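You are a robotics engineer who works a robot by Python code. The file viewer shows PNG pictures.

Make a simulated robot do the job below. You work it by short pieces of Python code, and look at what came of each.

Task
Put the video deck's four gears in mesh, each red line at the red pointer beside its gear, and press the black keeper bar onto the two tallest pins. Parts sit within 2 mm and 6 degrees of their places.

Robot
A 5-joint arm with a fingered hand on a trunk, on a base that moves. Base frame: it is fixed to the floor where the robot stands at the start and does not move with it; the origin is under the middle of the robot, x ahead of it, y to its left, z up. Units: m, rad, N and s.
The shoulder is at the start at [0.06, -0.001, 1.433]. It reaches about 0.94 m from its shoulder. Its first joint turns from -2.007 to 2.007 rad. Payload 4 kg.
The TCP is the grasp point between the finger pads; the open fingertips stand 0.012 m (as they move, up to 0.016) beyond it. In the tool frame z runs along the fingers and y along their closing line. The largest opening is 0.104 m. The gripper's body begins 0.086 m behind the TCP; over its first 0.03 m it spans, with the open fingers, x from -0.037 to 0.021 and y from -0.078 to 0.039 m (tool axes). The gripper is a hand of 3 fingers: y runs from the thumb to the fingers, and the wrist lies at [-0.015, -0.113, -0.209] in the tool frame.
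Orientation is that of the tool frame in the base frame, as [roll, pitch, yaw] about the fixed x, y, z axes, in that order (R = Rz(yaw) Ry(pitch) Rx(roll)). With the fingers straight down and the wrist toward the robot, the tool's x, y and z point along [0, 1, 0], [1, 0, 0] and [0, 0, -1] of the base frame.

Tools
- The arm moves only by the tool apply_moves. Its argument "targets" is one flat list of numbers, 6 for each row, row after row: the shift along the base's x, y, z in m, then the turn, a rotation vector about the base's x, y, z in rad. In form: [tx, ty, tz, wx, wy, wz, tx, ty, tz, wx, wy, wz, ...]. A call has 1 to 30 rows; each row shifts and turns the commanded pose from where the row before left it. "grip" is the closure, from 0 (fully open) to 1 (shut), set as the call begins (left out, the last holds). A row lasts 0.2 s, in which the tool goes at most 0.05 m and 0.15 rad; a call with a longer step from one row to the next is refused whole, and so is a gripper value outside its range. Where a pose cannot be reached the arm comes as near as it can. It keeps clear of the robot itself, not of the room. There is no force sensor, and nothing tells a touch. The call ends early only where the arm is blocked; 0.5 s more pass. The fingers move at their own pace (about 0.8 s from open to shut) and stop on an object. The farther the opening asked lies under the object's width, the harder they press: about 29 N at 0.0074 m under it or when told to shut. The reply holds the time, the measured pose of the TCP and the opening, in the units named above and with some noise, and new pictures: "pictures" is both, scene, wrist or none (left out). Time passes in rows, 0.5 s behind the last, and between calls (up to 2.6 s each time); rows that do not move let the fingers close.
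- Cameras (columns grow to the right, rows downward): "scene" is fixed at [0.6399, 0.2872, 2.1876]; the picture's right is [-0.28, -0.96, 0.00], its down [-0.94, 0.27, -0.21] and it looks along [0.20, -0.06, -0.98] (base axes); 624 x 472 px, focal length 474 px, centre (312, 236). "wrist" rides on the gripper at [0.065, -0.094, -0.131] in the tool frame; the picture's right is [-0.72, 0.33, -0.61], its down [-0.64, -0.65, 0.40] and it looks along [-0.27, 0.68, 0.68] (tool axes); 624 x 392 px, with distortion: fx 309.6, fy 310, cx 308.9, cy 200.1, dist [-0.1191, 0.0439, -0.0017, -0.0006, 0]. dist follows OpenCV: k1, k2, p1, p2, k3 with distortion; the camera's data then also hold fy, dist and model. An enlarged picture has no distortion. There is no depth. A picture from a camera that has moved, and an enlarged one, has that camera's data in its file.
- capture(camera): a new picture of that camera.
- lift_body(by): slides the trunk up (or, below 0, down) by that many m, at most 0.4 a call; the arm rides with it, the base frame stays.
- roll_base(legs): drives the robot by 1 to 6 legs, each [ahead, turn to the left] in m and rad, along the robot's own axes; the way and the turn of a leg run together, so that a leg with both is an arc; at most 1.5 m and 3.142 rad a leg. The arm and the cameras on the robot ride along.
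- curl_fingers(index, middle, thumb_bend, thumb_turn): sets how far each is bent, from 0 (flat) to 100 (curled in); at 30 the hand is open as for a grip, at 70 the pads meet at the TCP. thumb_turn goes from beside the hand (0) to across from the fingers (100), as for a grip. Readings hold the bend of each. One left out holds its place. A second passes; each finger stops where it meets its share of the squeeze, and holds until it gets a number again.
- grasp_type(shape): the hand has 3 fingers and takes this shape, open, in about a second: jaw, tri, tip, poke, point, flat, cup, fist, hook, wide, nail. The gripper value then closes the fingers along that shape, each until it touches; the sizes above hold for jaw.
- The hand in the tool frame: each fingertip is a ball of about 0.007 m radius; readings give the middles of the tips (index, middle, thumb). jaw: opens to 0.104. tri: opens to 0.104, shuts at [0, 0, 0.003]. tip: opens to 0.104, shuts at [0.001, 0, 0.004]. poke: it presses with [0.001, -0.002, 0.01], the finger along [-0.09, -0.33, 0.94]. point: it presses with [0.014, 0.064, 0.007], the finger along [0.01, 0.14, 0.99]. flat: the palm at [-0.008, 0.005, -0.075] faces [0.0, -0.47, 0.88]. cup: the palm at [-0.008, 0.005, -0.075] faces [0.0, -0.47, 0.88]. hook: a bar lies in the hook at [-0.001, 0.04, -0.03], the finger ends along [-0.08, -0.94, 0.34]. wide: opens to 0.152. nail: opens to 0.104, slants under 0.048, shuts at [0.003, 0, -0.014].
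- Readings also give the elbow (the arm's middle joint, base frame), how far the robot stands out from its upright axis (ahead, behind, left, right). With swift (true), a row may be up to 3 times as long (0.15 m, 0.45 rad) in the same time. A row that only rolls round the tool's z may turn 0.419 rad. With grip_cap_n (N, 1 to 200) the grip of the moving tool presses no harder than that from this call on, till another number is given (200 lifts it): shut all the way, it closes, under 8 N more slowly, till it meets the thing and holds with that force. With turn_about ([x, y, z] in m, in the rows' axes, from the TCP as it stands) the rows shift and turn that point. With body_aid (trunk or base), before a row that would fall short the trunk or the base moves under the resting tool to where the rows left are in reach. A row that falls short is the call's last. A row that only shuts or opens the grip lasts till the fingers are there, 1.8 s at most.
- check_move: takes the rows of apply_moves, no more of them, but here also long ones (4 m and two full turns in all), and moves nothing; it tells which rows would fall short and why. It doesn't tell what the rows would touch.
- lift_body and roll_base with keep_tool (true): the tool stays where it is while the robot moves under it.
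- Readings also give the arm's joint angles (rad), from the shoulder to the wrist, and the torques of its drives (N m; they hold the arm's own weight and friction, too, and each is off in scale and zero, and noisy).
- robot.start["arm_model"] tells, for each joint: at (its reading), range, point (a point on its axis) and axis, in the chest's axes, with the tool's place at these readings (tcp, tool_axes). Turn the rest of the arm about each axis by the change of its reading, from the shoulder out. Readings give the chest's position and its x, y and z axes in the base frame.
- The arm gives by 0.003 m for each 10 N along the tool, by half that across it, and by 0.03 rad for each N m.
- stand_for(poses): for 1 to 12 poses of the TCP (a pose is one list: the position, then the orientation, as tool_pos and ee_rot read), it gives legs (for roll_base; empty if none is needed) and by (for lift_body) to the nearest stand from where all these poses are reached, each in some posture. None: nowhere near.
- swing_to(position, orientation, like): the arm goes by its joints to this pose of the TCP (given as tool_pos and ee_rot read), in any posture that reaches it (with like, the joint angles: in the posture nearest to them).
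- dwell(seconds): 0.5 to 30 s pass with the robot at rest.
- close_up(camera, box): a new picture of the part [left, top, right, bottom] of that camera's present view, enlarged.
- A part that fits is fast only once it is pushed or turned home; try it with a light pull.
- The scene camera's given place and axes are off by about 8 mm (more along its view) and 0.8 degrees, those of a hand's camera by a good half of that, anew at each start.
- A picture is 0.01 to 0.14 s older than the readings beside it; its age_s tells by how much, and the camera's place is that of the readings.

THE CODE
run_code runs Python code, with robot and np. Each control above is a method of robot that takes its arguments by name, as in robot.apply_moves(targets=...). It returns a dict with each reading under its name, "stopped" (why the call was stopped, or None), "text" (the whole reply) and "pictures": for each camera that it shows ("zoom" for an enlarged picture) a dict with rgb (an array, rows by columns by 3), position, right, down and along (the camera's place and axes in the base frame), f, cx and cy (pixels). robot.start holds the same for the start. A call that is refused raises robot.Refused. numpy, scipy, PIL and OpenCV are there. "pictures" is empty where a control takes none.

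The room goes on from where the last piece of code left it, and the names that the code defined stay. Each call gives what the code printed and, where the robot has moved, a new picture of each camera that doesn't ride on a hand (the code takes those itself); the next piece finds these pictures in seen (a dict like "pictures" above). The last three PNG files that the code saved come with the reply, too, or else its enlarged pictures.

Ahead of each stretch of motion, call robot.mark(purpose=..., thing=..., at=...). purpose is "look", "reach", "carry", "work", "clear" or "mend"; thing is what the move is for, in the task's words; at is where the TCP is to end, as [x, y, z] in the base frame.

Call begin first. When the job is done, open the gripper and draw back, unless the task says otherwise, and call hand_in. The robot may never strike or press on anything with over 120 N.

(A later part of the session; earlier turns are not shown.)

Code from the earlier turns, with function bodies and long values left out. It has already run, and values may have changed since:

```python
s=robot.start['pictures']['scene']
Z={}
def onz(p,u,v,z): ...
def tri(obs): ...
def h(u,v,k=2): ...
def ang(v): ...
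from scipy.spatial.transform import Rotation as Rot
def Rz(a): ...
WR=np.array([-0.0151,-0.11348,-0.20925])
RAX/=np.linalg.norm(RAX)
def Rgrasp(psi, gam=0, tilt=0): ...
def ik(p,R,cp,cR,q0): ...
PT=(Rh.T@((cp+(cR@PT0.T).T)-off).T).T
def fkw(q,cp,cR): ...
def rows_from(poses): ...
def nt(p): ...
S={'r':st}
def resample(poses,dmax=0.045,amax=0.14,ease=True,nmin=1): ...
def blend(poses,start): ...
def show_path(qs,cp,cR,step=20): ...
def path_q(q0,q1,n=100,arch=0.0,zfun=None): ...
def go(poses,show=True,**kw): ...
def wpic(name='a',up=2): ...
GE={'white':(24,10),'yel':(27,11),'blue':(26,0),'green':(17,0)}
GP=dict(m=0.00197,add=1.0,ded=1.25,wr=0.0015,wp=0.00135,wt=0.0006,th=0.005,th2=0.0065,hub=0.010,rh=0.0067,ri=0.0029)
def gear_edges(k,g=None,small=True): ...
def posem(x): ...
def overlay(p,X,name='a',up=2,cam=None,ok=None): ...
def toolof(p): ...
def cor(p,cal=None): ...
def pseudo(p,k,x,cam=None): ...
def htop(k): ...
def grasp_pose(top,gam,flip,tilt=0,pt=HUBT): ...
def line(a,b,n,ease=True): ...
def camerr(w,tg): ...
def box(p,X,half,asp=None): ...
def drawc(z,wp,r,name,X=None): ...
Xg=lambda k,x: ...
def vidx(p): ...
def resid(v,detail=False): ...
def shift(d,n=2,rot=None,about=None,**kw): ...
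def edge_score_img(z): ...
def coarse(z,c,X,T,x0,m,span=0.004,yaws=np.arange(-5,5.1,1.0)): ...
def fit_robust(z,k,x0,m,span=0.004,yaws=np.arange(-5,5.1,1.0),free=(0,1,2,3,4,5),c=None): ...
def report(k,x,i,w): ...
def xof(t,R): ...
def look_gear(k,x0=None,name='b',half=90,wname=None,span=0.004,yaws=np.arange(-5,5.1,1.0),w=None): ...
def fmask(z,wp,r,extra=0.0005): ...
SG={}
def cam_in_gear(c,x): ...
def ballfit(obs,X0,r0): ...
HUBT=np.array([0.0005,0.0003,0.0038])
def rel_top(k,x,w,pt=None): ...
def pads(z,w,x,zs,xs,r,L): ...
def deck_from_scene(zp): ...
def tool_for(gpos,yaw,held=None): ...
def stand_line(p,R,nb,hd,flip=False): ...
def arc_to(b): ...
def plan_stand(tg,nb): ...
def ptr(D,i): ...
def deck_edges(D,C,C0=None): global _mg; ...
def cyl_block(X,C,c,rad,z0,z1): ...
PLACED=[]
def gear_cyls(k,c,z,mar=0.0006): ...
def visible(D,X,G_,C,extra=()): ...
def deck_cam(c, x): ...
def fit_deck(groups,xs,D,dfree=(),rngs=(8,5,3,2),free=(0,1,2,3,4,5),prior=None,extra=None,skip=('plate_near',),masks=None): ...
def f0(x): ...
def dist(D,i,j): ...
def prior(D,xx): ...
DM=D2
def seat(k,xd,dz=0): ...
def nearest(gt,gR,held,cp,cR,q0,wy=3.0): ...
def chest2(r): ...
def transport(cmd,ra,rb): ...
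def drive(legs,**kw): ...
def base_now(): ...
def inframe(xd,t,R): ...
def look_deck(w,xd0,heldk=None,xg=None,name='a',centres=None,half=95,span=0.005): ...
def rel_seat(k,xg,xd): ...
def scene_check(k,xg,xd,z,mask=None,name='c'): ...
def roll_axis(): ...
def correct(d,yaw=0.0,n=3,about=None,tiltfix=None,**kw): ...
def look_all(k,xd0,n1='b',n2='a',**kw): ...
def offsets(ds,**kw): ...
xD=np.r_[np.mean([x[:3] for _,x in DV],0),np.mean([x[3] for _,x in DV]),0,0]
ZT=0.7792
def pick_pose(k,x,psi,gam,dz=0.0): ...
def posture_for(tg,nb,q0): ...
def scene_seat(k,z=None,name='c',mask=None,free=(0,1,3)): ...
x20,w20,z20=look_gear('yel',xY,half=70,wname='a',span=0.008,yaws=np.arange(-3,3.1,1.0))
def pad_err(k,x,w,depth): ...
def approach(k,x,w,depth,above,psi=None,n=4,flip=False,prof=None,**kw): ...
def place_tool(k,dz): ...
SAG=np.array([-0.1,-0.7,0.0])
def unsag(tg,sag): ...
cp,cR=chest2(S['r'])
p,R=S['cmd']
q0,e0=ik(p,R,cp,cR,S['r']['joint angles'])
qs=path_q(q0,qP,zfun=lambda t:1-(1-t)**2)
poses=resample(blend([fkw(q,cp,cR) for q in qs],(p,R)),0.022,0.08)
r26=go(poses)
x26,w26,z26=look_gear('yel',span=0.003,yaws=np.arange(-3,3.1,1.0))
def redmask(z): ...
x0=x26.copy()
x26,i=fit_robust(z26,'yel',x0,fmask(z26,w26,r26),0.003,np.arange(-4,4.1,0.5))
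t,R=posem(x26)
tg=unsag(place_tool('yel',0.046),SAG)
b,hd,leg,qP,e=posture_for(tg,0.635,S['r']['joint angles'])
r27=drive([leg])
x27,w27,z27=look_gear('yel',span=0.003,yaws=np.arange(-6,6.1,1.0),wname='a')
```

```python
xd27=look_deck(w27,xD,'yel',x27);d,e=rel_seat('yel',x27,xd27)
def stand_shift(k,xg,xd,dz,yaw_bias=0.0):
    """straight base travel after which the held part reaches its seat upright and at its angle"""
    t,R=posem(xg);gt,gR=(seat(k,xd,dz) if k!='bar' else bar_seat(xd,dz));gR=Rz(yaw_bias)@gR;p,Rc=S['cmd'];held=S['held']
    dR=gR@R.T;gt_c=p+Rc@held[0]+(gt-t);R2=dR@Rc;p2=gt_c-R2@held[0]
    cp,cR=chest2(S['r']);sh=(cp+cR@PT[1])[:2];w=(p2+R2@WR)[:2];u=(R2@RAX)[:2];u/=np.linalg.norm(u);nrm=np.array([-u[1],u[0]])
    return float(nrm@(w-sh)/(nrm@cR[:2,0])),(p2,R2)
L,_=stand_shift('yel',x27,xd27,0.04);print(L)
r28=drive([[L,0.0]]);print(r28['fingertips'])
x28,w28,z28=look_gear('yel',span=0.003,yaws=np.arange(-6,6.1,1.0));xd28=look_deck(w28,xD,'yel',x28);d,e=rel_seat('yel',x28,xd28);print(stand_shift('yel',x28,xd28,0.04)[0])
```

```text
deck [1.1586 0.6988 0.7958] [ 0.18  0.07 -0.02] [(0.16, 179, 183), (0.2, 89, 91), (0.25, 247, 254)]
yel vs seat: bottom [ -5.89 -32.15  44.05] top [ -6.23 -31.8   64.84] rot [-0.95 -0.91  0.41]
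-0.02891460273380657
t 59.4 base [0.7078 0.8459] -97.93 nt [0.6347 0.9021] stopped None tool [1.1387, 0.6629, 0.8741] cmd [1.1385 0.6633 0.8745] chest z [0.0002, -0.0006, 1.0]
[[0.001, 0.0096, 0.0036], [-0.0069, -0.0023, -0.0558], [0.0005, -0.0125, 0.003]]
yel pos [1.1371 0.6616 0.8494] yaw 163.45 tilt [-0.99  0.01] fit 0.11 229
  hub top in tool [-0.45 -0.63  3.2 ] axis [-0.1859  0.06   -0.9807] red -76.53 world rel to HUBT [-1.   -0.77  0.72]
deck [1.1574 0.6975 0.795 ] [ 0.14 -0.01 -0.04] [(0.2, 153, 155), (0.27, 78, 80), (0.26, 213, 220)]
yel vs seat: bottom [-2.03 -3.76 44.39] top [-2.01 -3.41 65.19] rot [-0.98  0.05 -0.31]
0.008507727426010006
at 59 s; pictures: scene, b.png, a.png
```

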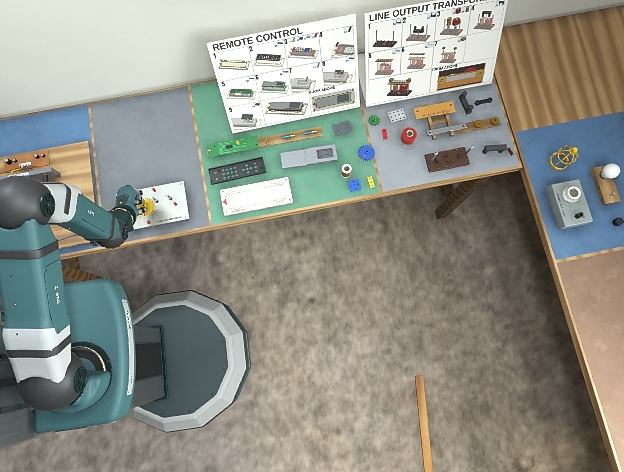

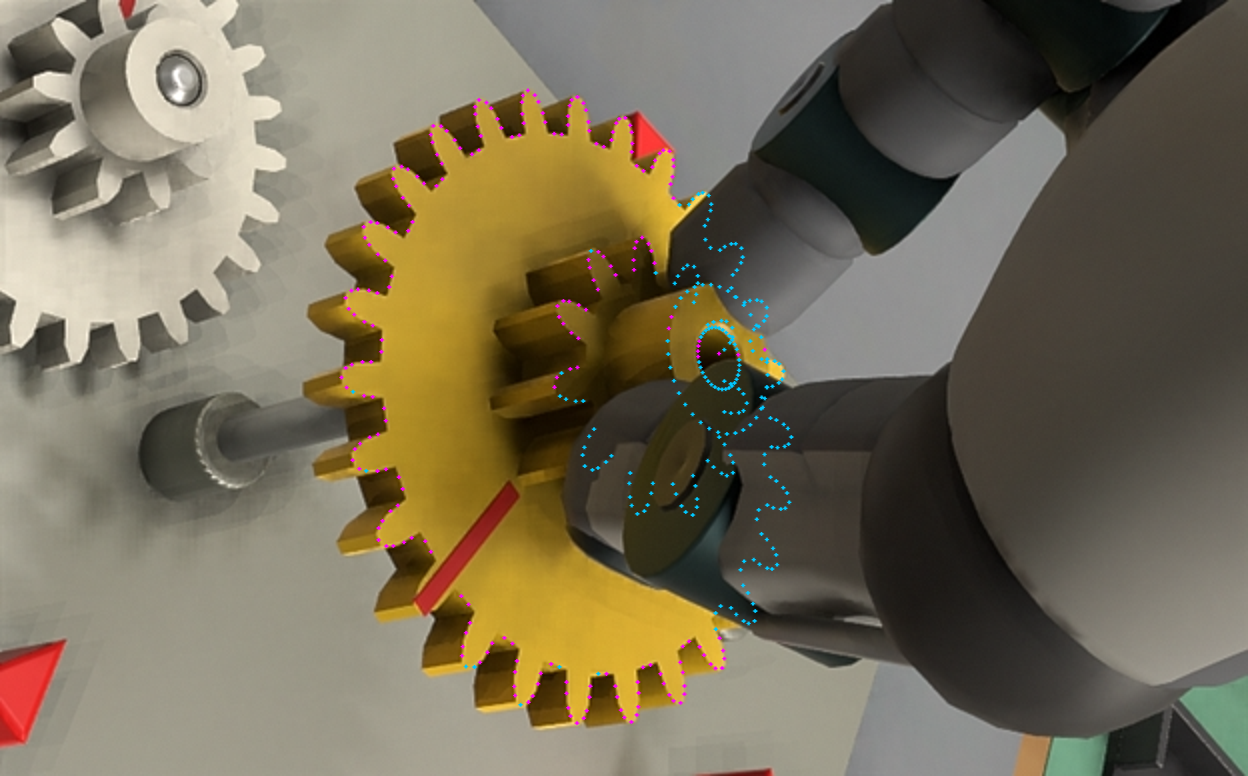

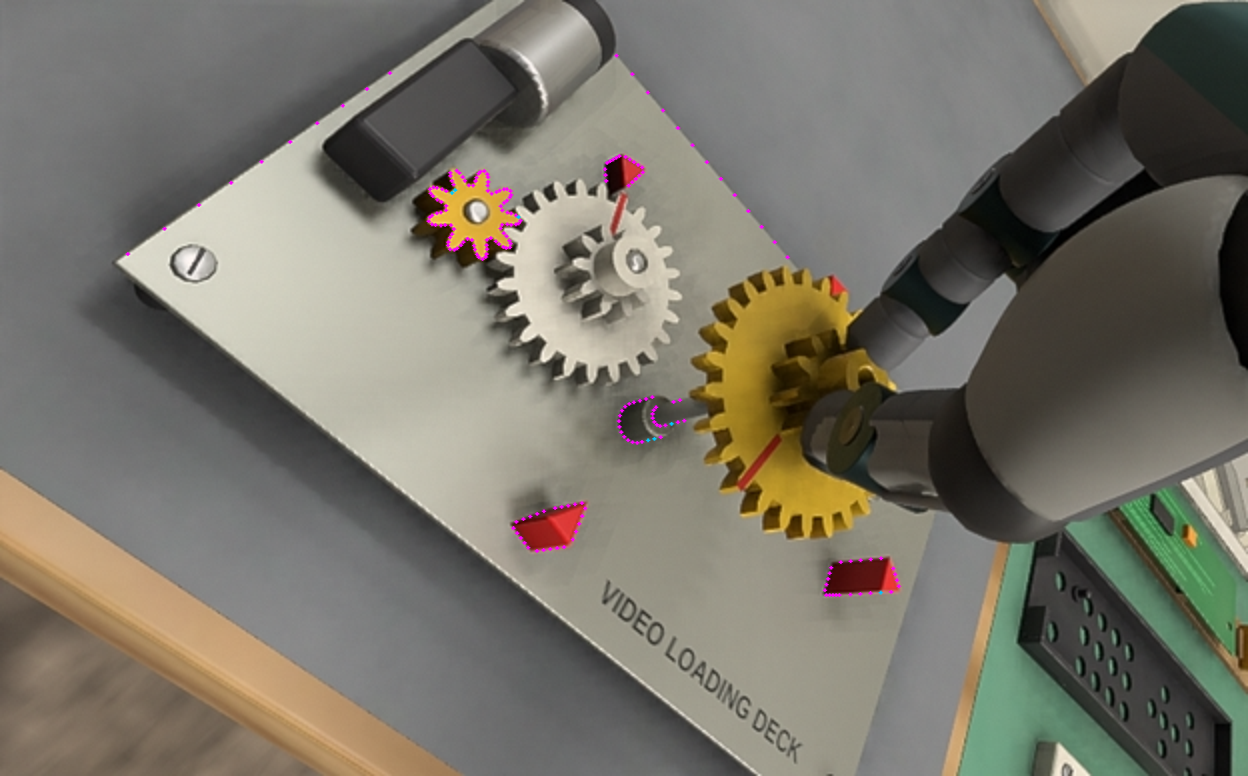

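```python
def look_all(k,xd0,n1='b',n2='a',yw=6,**kw):
    x,w,z=look_gear(k,name=n1,span=0.003,yaws=np.arange(-yw,yw+.1,1.0));xd=look_deck(w,xd0,k,x,name=n2,**kw);d,e=rel_seat(k,x,xd);S['w']=w;return x,xd,d,e
r29=correct([0.0020,0.0036,-0.0184],0.3,3)
x29,xd29,d,e=look_all('yel',xD)
```

```text
plan q [-1.435  0.992  2.184 -0.757 -0.299] left-over rot [ 0.14 -0.04  0.  ]
t 60.5 pos [1.1403 0.6671 0.8557] err mm [-0.2  0.2 -0.4] rot err deg [-0.32 -0.44  0.13] w 0.0071
  q [-1.435, 1.005, 0.0, 2.182, 0.0, -0.777, -0.302] tq [0.29, -21.87, 0.29, -1.28, -0.07, -0.58, 0.0] tips [[0.001, 0.0096, 0.0036], [-0.0069, -0.0023, -0.0558], [0.0005, -0.0125, 0.003]] [66.0, 99.0, 66.0, 100.0]
yel pos [1.1386 0.6667 0.8308] yaw 163.72 tilt [-0.76 -0.12] fit 0.1 229
  hub top in tool [-0.44 -0.64  3.17] axis [-0.1862  0.0606 -0.9806] red -76.52 world rel to HUBT [-1.01 -0.76  0.74]
deck [1.1569 0.6985 0.7951] [ 0.23 -0.   -0.14] [(0.23, 132, 133), (0.23, 64, 64), (0.24, 198, 202)]
yel vs seat: bottom [ 0.03  0.35 25.67] top [ 0.04  0.62 46.47] rot [-0.76  0.01 -0.13]
at 60 s; pictures: scene, b.png, a.png
```

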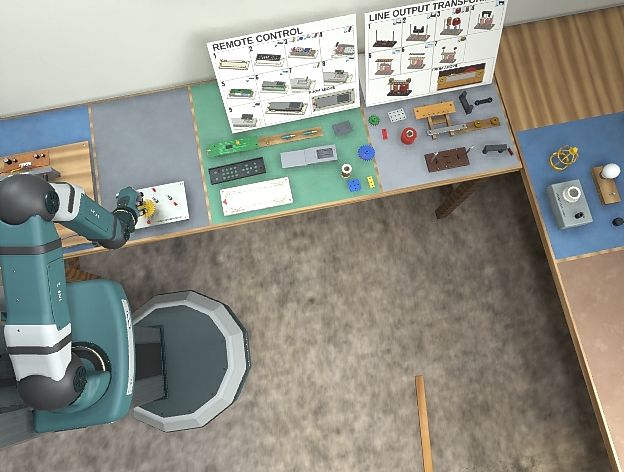

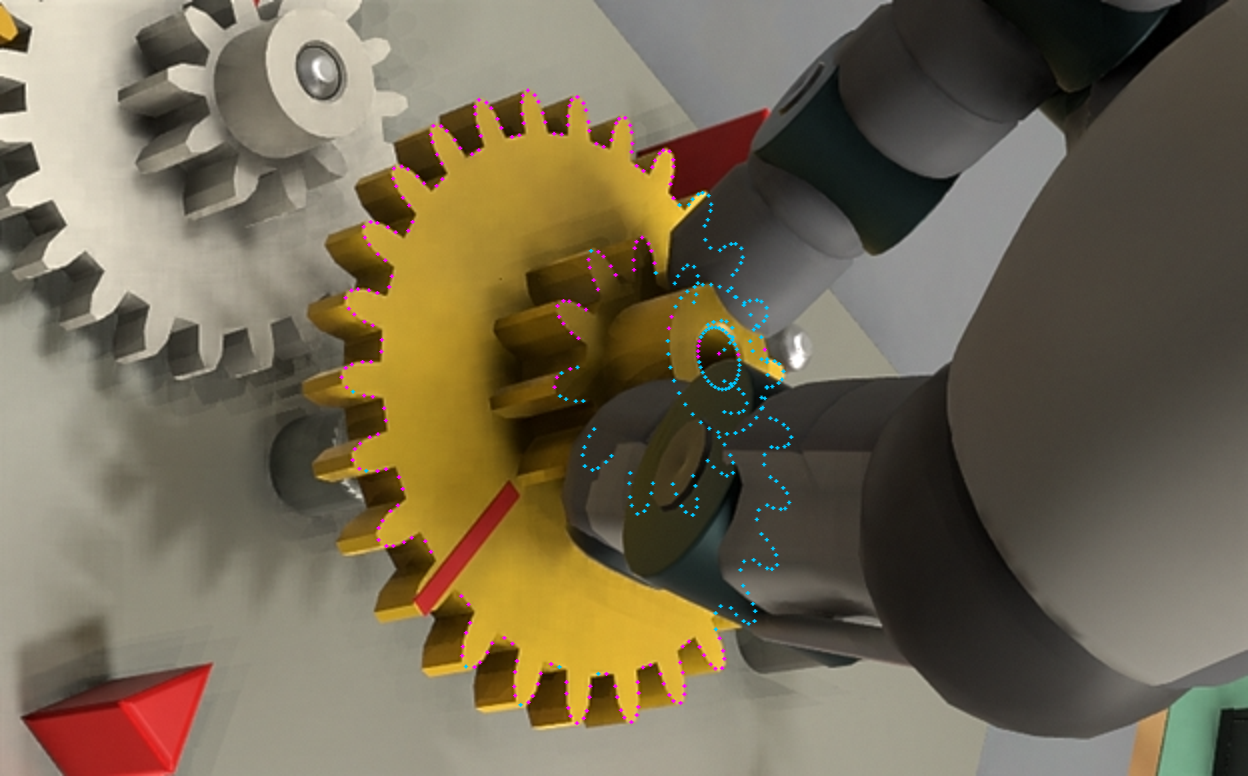

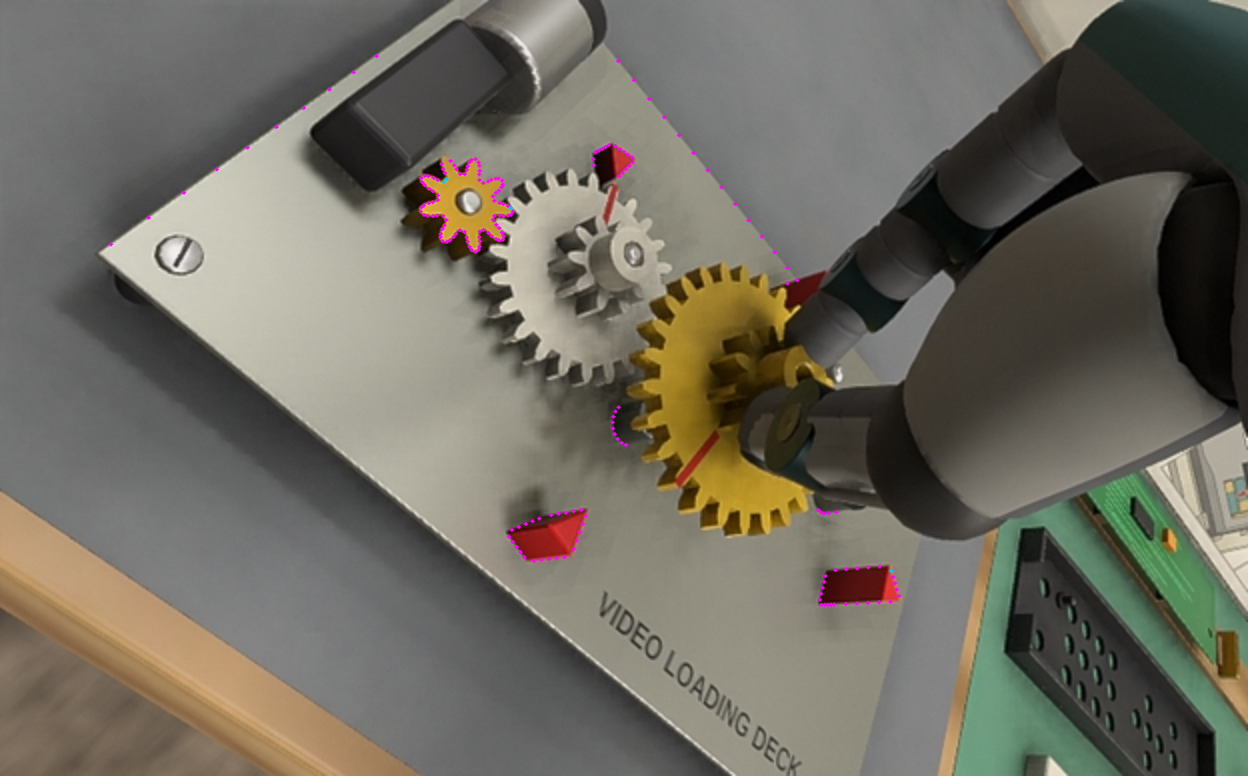

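```python
r30=offsets([[0,-0.6,-2],[0,-0.7,-5],[0,-0.8,-9.5],[0,-0.9,-14],[0,-0.9,-17.4]])
x30,xd30,d,e=look_all('yel',xd29)
```

```text
t 62.0 pos [1.1403 0.6672 0.8376] err mm [-0.2  1.2 -1.1] rot err deg [-0.32 -0.44  0.13] w 0.0071
  q [-1.433, 1.059, 0.0, 2.15, 0.0, -0.798, -0.302] tq [0.19, -22.63, 0.56, -1.48, -0.04, -0.59, -0.06] tips [[0.001, 0.0096, 0.0036], [-0.0069, -0.0023, -0.0558], [0.0005, -0.0125, 0.003]] [66.0, 99.0, 66.0, 100.0]
yel pos [1.138  0.6661 0.8138] yaw 163.52 tilt [-1.13  0.08] fit 0.13 225
  hub top in tool [-0.44 -0.58  3.14] axis [-0.1814  0.0615 -0.9815] red -76.48 world rel to HUBT [-0.96 -0.75  0.78]
deck [1.1568 0.6983 0.795 ] [ 0.08 -0.03 -0.05] [(0.22, 125, 128), (0.28, 55, 57), (0.26, 186, 194)]
yel vs seat: bottom [-0.4  -0.06  8.77] top [-0.35  0.34 29.56] rot [-1.1   0.13 -0.18]
at 62 s; pictures: scene, b.png, a.png
```

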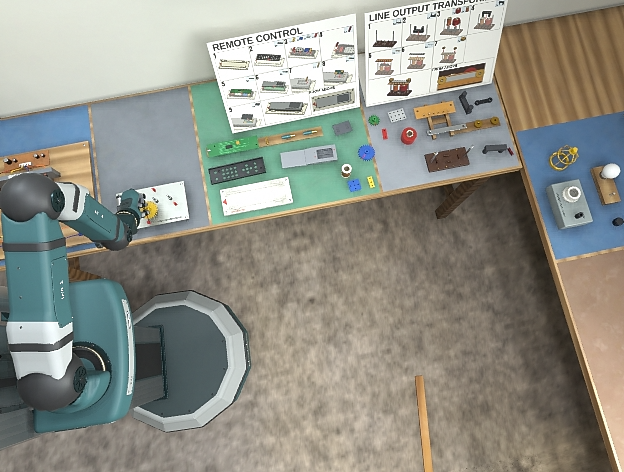

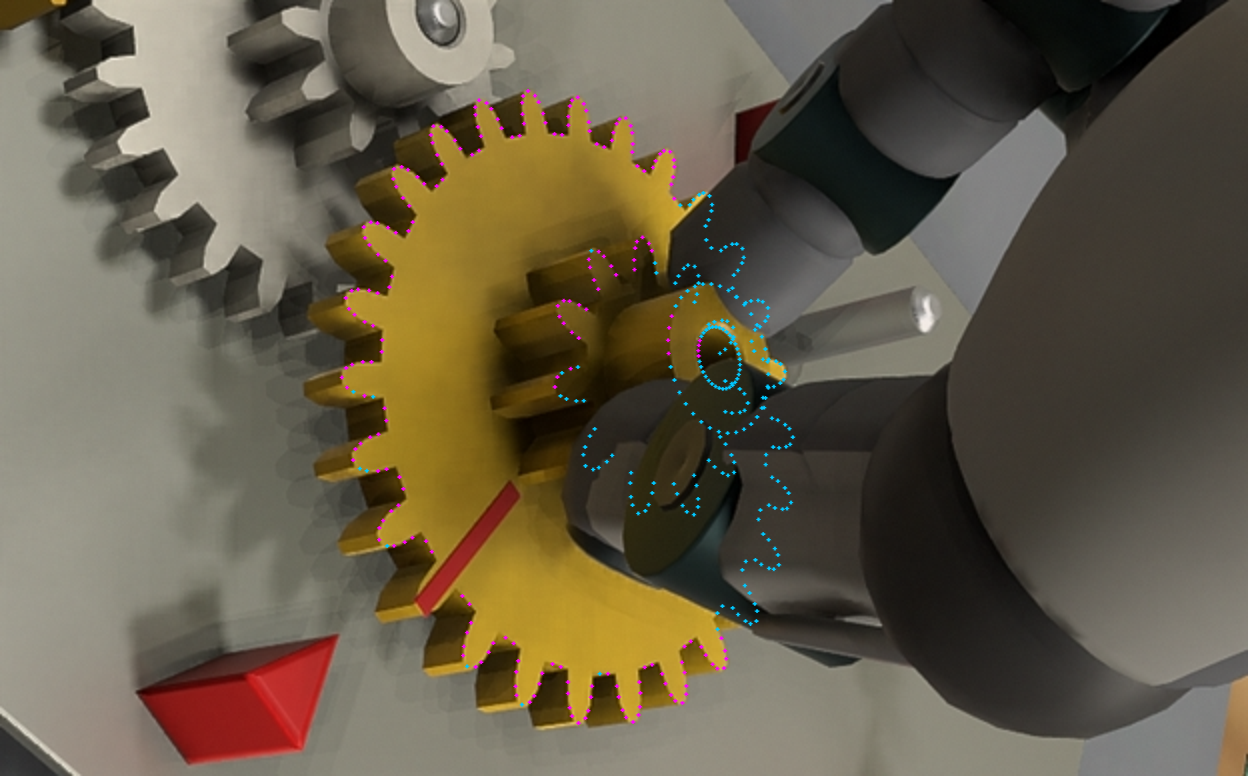

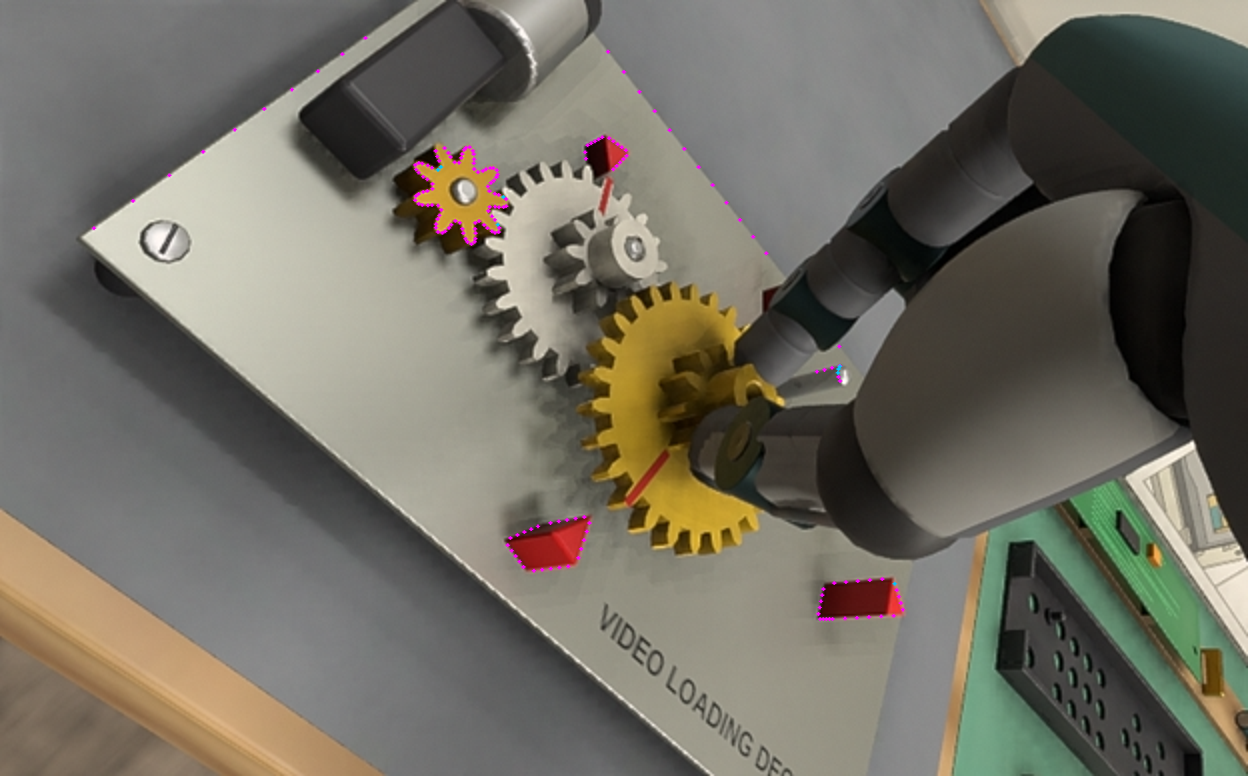

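```python
r31=offsets([[0.3,-0.3,-1.7],[0.3,-0.4,-4.2],[0.3,-0.4,-6.7],[0.3,-0.4,-8.8]])
x31,xd31,d,e=look_all('yel',xd30)
```

```text
t 63.3 pos [1.1405 0.6666 0.829 ] err mm [-0.3  1.  -0.9] rot err deg [-0.32 -0.44  0.13] w 0.006
  q [-1.433, 1.084, 0.0, 2.133, 0.0, -0.806, -0.304] tq [0.43, -23.17, 0.44, -1.17, -0.12, -0.55, -0.01] tips [[0.001, 0.0096, 0.0036], [-0.0069, -0.0023, -0.0558], [0.0011, -0.0134, 0.0029]] [66.0, 99.0, 67.0, 100.0]
yel pos [1.1391 0.6678 0.805 ] yaw 161.25 tilt [-0.1 -1.1] fit 0.1 231
  hub top in tool [ 0.01 -0.77  3.34] axis [-0.1998  0.0417 -0.979 ] red -74.07 world rel to HUBT [-1.12 -0.34  0.49]
deck [1.1574 0.6997 0.7944] [ 0.09 -0.01 -0.03] [(0.2, 123, 125), (0.36, 53, 53), (0.22, 187, 190)]
yel vs seat: bottom [0.03 0.26 0.56] top [-0.36  0.29 21.35] rot [-0.07 -1.08 -2.46]
at 63 s; pictures: scene, b.png, a.png
```

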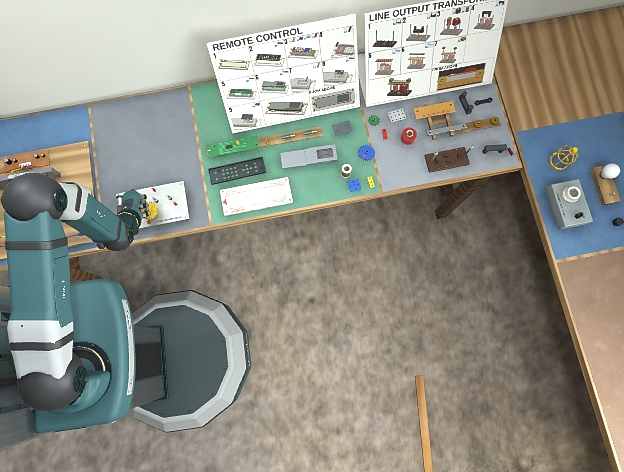

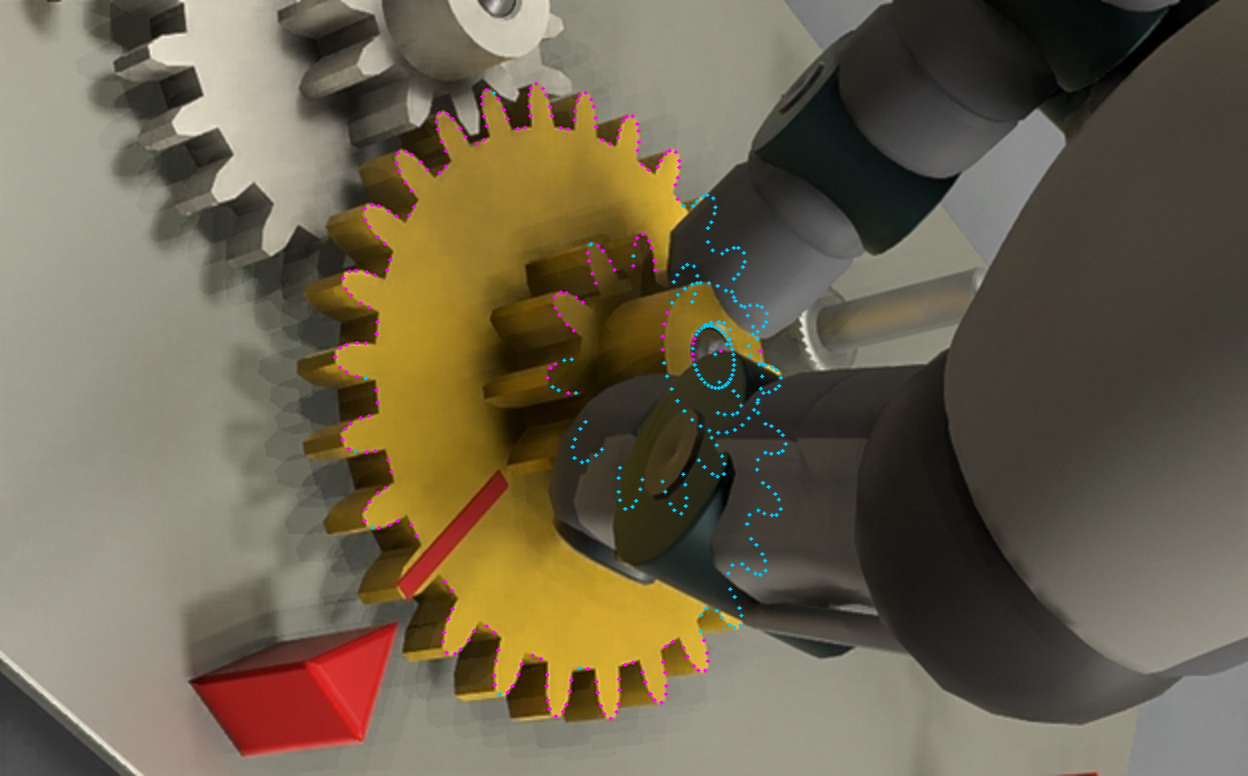

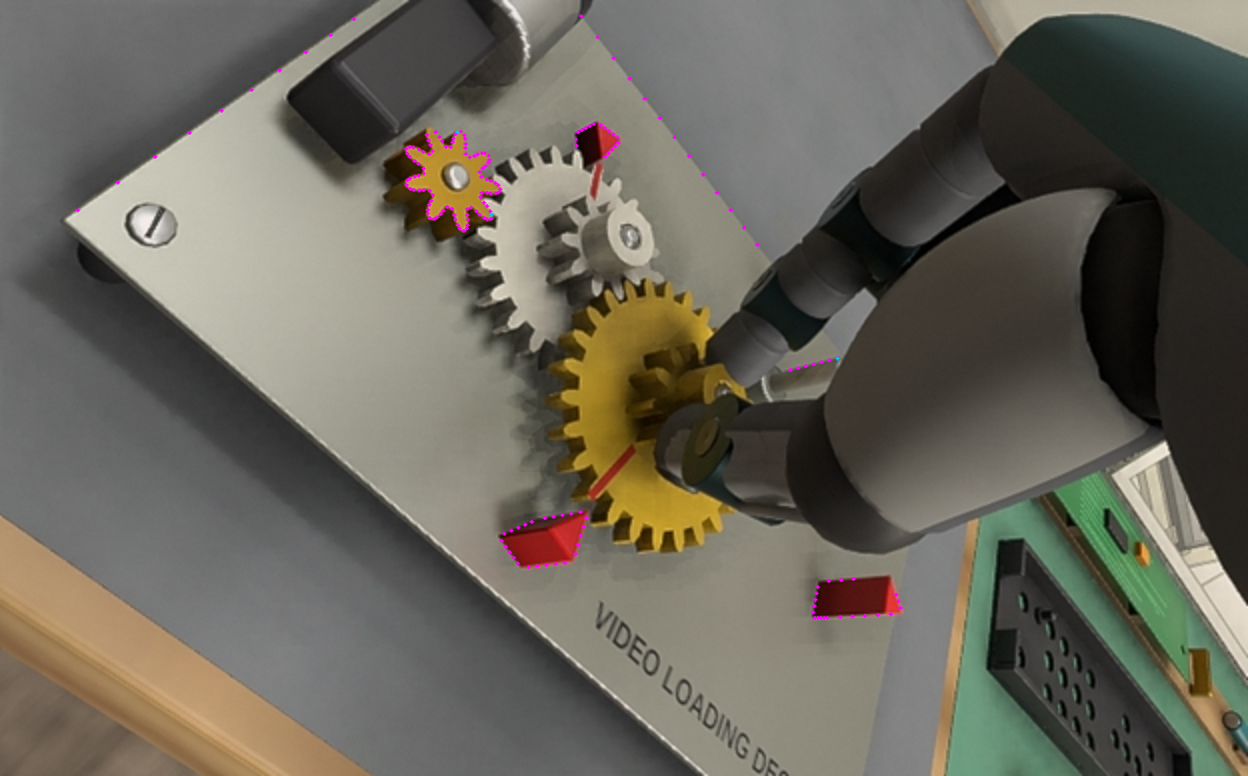

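```python
PLACED.append('yel')
_ge=gear_edges
def gear_edges(k,g=None,small=True):
    g=dict(g or GP)
    if k in('blue','green'): g['hub']=0.0088
    return _ge(k,g,small)
def htop(k): return GP['th']+(0.0078+GP['th2'] if GE[k][1] else 0.0088)
xB=SG['blue'].copy();xB[:2]=onz(cor(Z['blue']),*h(653,450),ZT+htop('blue'))[:2];xB[2]=ZT;print(xB)
GB=-9
Rb=Rgrasp(0,GB);psiB=-43.7-ang(Rb@RAX)
tg=pick_pose('blue',xB,psiB,GB,0.068)
b,hd,leg,qB,e=posture_for(tg,0.637,S['r']['joint angles']);print(psiB,b,nt(b),hd,leg,qB,e)
# the matching placing pose
Rp=Rz(np.degrees(DM['th2']+xD[3]-xB[3]))@tg[1];pp=seat('blue',xD)[0]+[0,0,htop('blue')]-Rp@HUBT
bp,lam=stand_line(pp,Rp,0.63,hd);print(nt(bp),lam,ik(pp,Rp,np.r_[bp,1.261],Rz(hd),[-1.7,1.3,0,1.2,0,1.3,2.85]))
def retreat(qn,rise=0.022,grip=0.78,zf=lambda t:1-(1-t)**3,run=True):
    cp,cR=chest2(S['r']);p,R=S['cmd'];up=(p+[0,0,rise],R);q0,_=ik(*up,cp,cR,S['r']['joint angles'])
    qs=path_q(q0,qn,zfun=zf);show_path(qs,cp,cR,20)
    poses=[(p,R),(p,R),(p,R),(p+[0,0,0.006],R)]+resample(blend([fkw(q,cp,cR) for q in qs],up),0.045,0.13);print(len(poses))
    return poses
poses=retreat(qB,rise=0.026);print(robot.check_move(targets=rows_from(poses[:31]))['text'])
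```

```text
[ 1.14698471 -0.03203725  0.7792      2.25366353  0.          0.        ]
-31.973254840848927 [0.67852208 0.46872247] [0.637      0.52375945] -91.43578961207474 [0.37954778848901144, 0.11338699422004905] [-0.83318351  1.14572389  0.          1.48960947  0.         -0.15587207 -0.25740735] 4.429975466577507e-06
[0.63      0.7105163] 0.5958299114046843 (array([-1.69992641,  1.37854471,  0.        ,  1.06908419,  0.        ,  1.35579679,  2.88414027]), np.float64(1.7152502751585634e-05))
tcp [1.081 0.759 0.856] wrist [0.956 0.78  1.058] elbow [0.932 0.784 1.414] cam [0.977 0.844 0.966] [-1.43  0.99  2.18 -0.76 -0.3 ]
tcp [1.104 0.695 0.86 ] wrist [0.984 0.729 1.064] elbow [0.923 0.749 1.414] cam [1.013 0.791 0.973] [-1.31  0.99  2.07 -0.63 -0.29]
tcp [1.117 0.624 0.863] wrist [1.004 0.671 1.068] elbow [0.912 0.714 1.409] cam [1.04  0.73  0.977] [-1.19  1.01  1.95 -0.51 -0.28]
tcp [1.12  0.549 0.864] wrist [1.015 0.607 1.071] elbow [0.898 0.68  1.4  ] cam [1.057 0.662 0.98 ] [-1.07  1.04  1.81 -0.4  -0.28]
tcp [1.111 0.47  0.865] wrist [1.016 0.539 1.072] elbow [0.882 0.645 1.385] cam [1.064 0.589 0.982] [-0.95  1.09  1.66 -0.28 -0.27]
tcp [1.089 0.389 0.865] wrist [1.005 0.467 1.074] elbow [0.861 0.612 1.366] cam [1.058 0.511 0.984] [-0.83  1.15  1.49 -0.16 -0.26]
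15
every row is in reach
fingertips at the last pose, as now bent (base frame): [[1.126, 0.291, 0.86], [1.116, 0.3, 0.921], [1.108, 0.305, 0.861]]
at 63 s; pictures: scene
```

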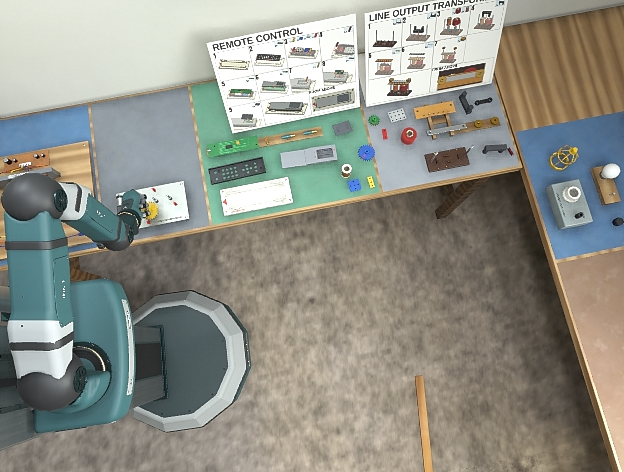

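```python
robot.mark(purpose='clear',thing='yellow gear',at=[float(x) for x in poses[-1][0]])
r32=go(poses,grip=0.78)
print('bobbin top',tri([(cor(w20),*h(703,713)),(cor(s),1040/3-0.33,505/3-0.33)]))
b,hd,leg=plan_stand(tg,0.637);print(leg)
w32=wpic('a')
```

```text
t 67.1 pos [1.1179 0.2973 0.8635] err mm [-0.2  0.8 -1.3] rot err deg [-0.4  -0.23  0.28] w 0.0206
  q [-0.836, 1.148, 0.0, 1.496, 0.0, -0.173, -0.258] tq [0.42, -29.42, 0.13, -5.02, -0.08, -0.63, -0.06] tips [[0.0002, 0.0178, 0.0044], [-0.0092, -0.0042, -0.0467], [-0.0001, -0.0196, 0.0027]] [60.0, 93.0, 62.0, 100.0]
bobbin top (array([1.10174237, 0.05057433, 0.81997004]), [np.float64(0.0010190994917006852), np.float64(0.0010190994917004914)])
[0.37936461458807597, 0.11382638581724656]
at 67 s; pictures: scene, a.png
```

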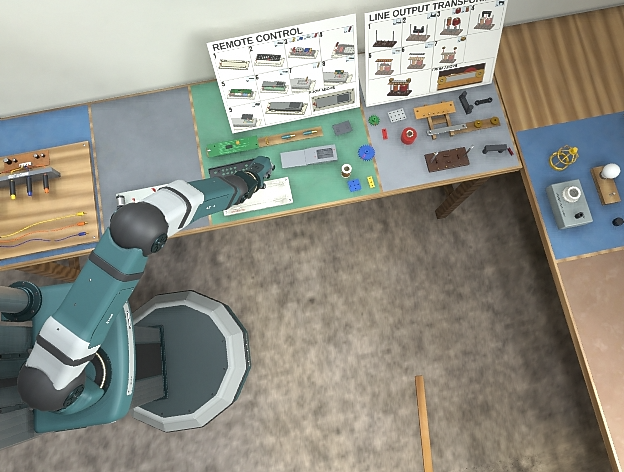

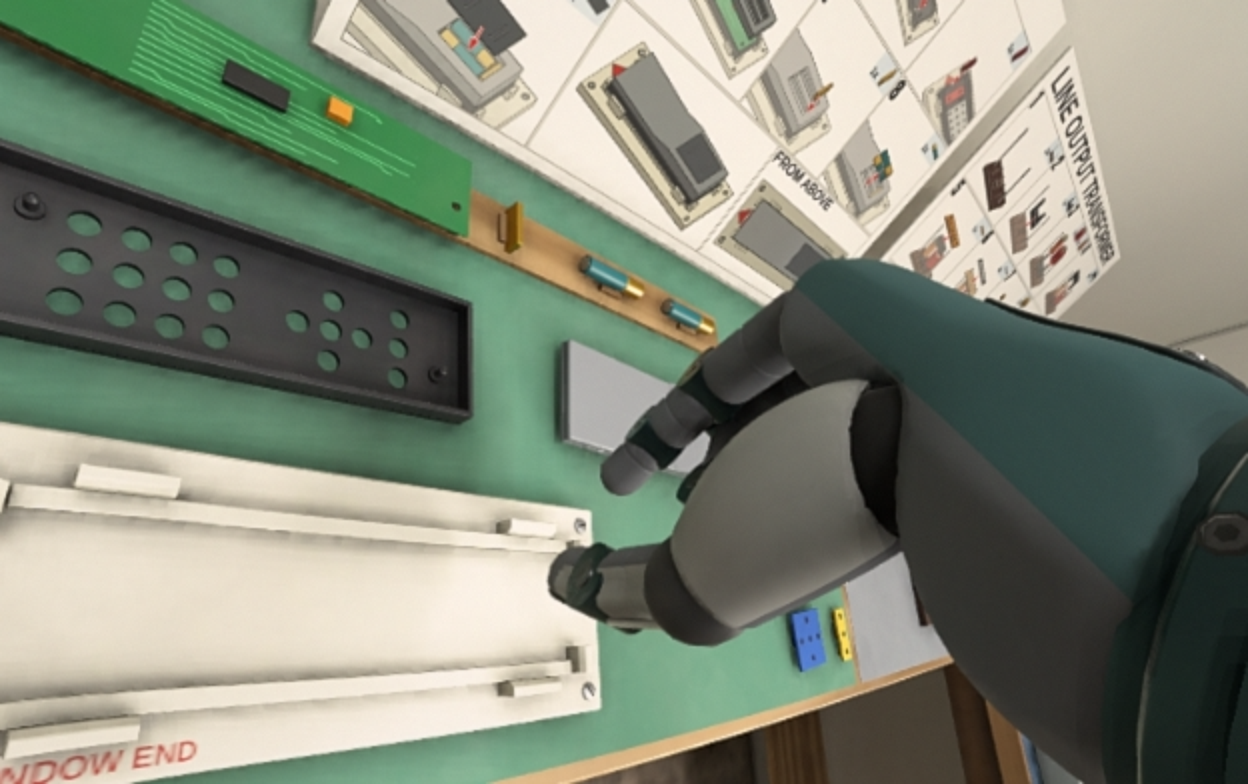

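```python
robot.mark(purpose='reach',thing='blue gear',at=[float(x) for x in tg[0]-[0,0,0.068]])
r33=drive([leg])
x33,w33,z33=look_gear('blue',xB,half=70,wname='a',span=0.008,yaws=np.arange(-3,3.1,1.0))
```

```text
t 69.8 base [0.6757 0.4645] -91.66 nt [0.6345 0.5193] stopped None tool [1.1438, -0.0368, 0.8653] cmd [ 1.1421 -0.0376  0.8648] chest z [0.0002, -0.0006, 1.0]
blue pos [ 1.1459 -0.0316  0.7775] yaw 129.08 tilt [ 0.02 -0.08] fit 0.13 344
  hub top in tool [17.62  0.41 69.41] axis [-0.1623  0.0086 -0.9867] red -71.35 world rel to HUBT [  3.99   4.96 -67.51]
at 70 s; pictures: scene, a.png, b.png
```

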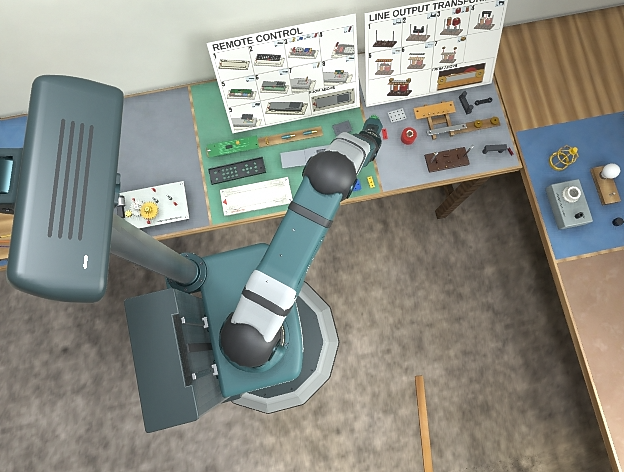

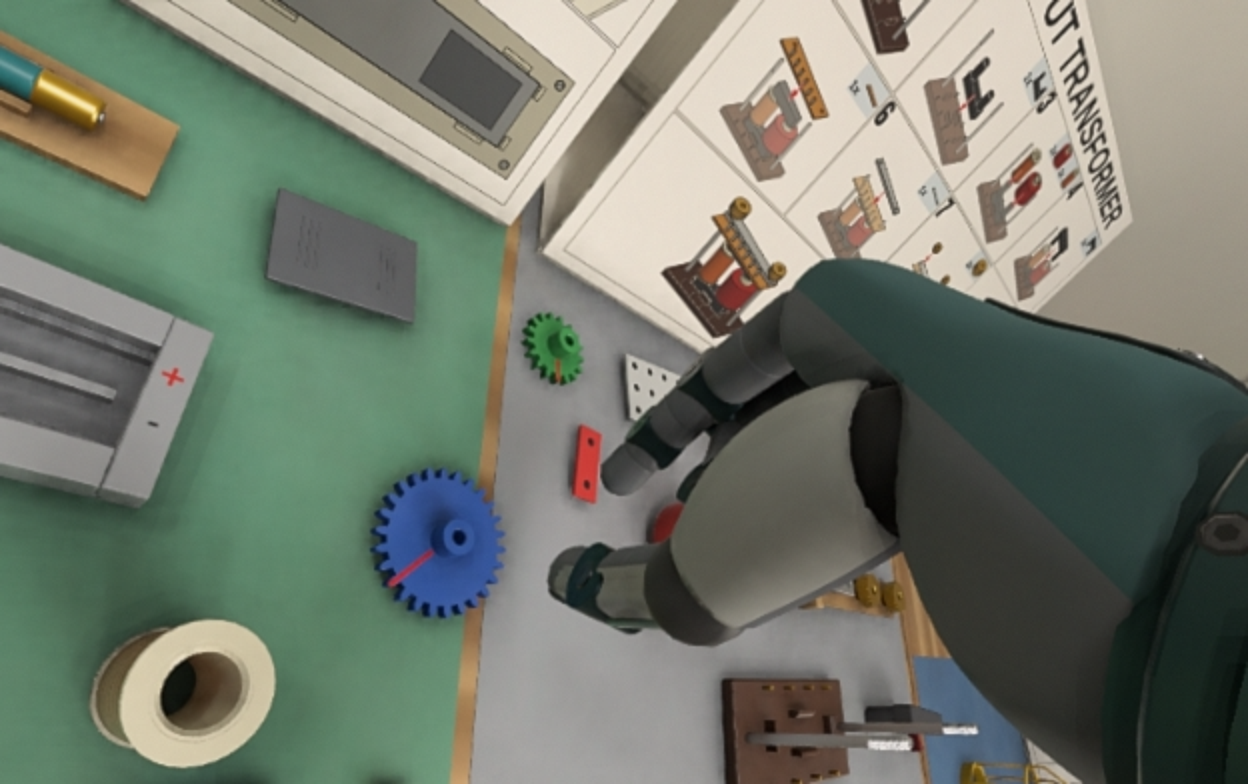

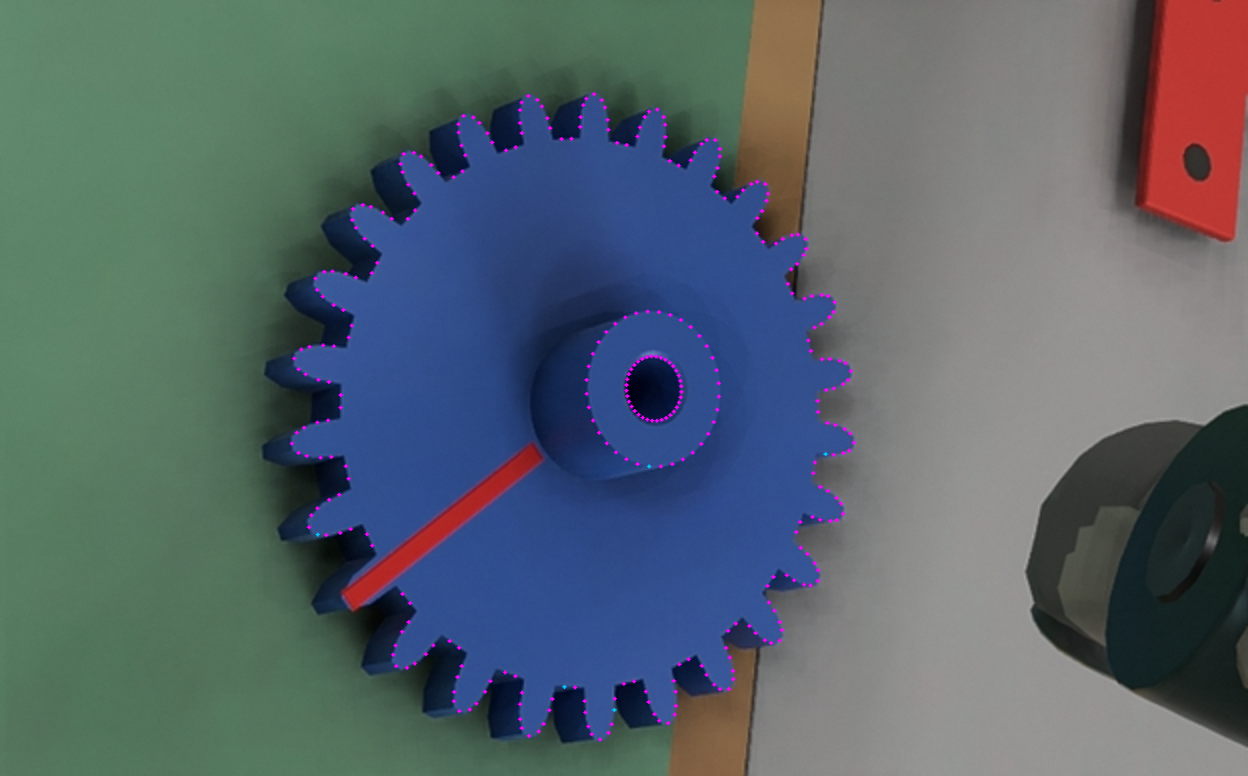

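```python
yawY=scene_seat('yel')
xG=SG['green'].copy();xG[:2]=onz(cor(Z['green']),*h(638,433),ZT+htop('green'))[:2];xG[2]=ZT
xGw,_,_=look_gear('green',xG,name=None,half=45,span=0.005,w=w33);print(xG)
r34=approach('blue',x33,w33,0.0017,0.008,ang(toolof(w33)[1][:,1])+0.4,n=5)
x34,w34,z34=look_gear('blue',x33,span=0.004,yaws=np.arange(-2,2.1,1.0));print('pad err',(pad_err('blue',x34,w34,0.0017)*1e3).round(2))
```

```text
yel scene vs seat mm [ 0.09 -0.08  0.  ] yaw -2.32 0.24 395
green pos [ 1.2453 -0.0883  0.7773] yaw -179.0 tilt [-0.01  0.02] fit 0.18 218
  hub top in tool [ 22.28 114.78  69.88] axis [-0.161   0.0098 -0.9869] red -122.69 world rel to HUBT [103.41 -51.76 -67.63]
[ 1.24596799 -0.08821473  0.7792     -3.12269885  0.          0.        ]
  move [  3.87   5.33 -61.86] lean -8.85 psi -31.79
t 71.2 pos [ 1.1476 -0.0301  0.8036] err mm [1.6 2.2 0.6] rot err deg [-0.46 -0.36  0.03] w 0.0206
  q [-0.846, 1.307, 0.0, 1.382, 0.0, -0.218, -0.253] tq [0.5, -30.26, 0.13, -4.45, -0.09, -0.67, -0.02] tips [[0.0002, 0.0178, 0.0044], [-0.0092, -0.0042, -0.0467], [-0.0001, -0.0196, 0.0027]] [60.0, 93.0, 62.0, 100.0]
blue pos [ 1.1466 -0.0316  0.7787] yaw 129.15 tilt [ 0.16 -0.03] fit 0.12 228
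  hub top in tool [ 1.16  0.03 10.25] axis [-0.1593  0.0097 -0.9872] red -71.15 world rel to HUBT [-0.37 -0.19 -6.47]
pad err [-0.49  0.18 -8.82]
at 71 s; pictures: scene, c.png, b.png
```

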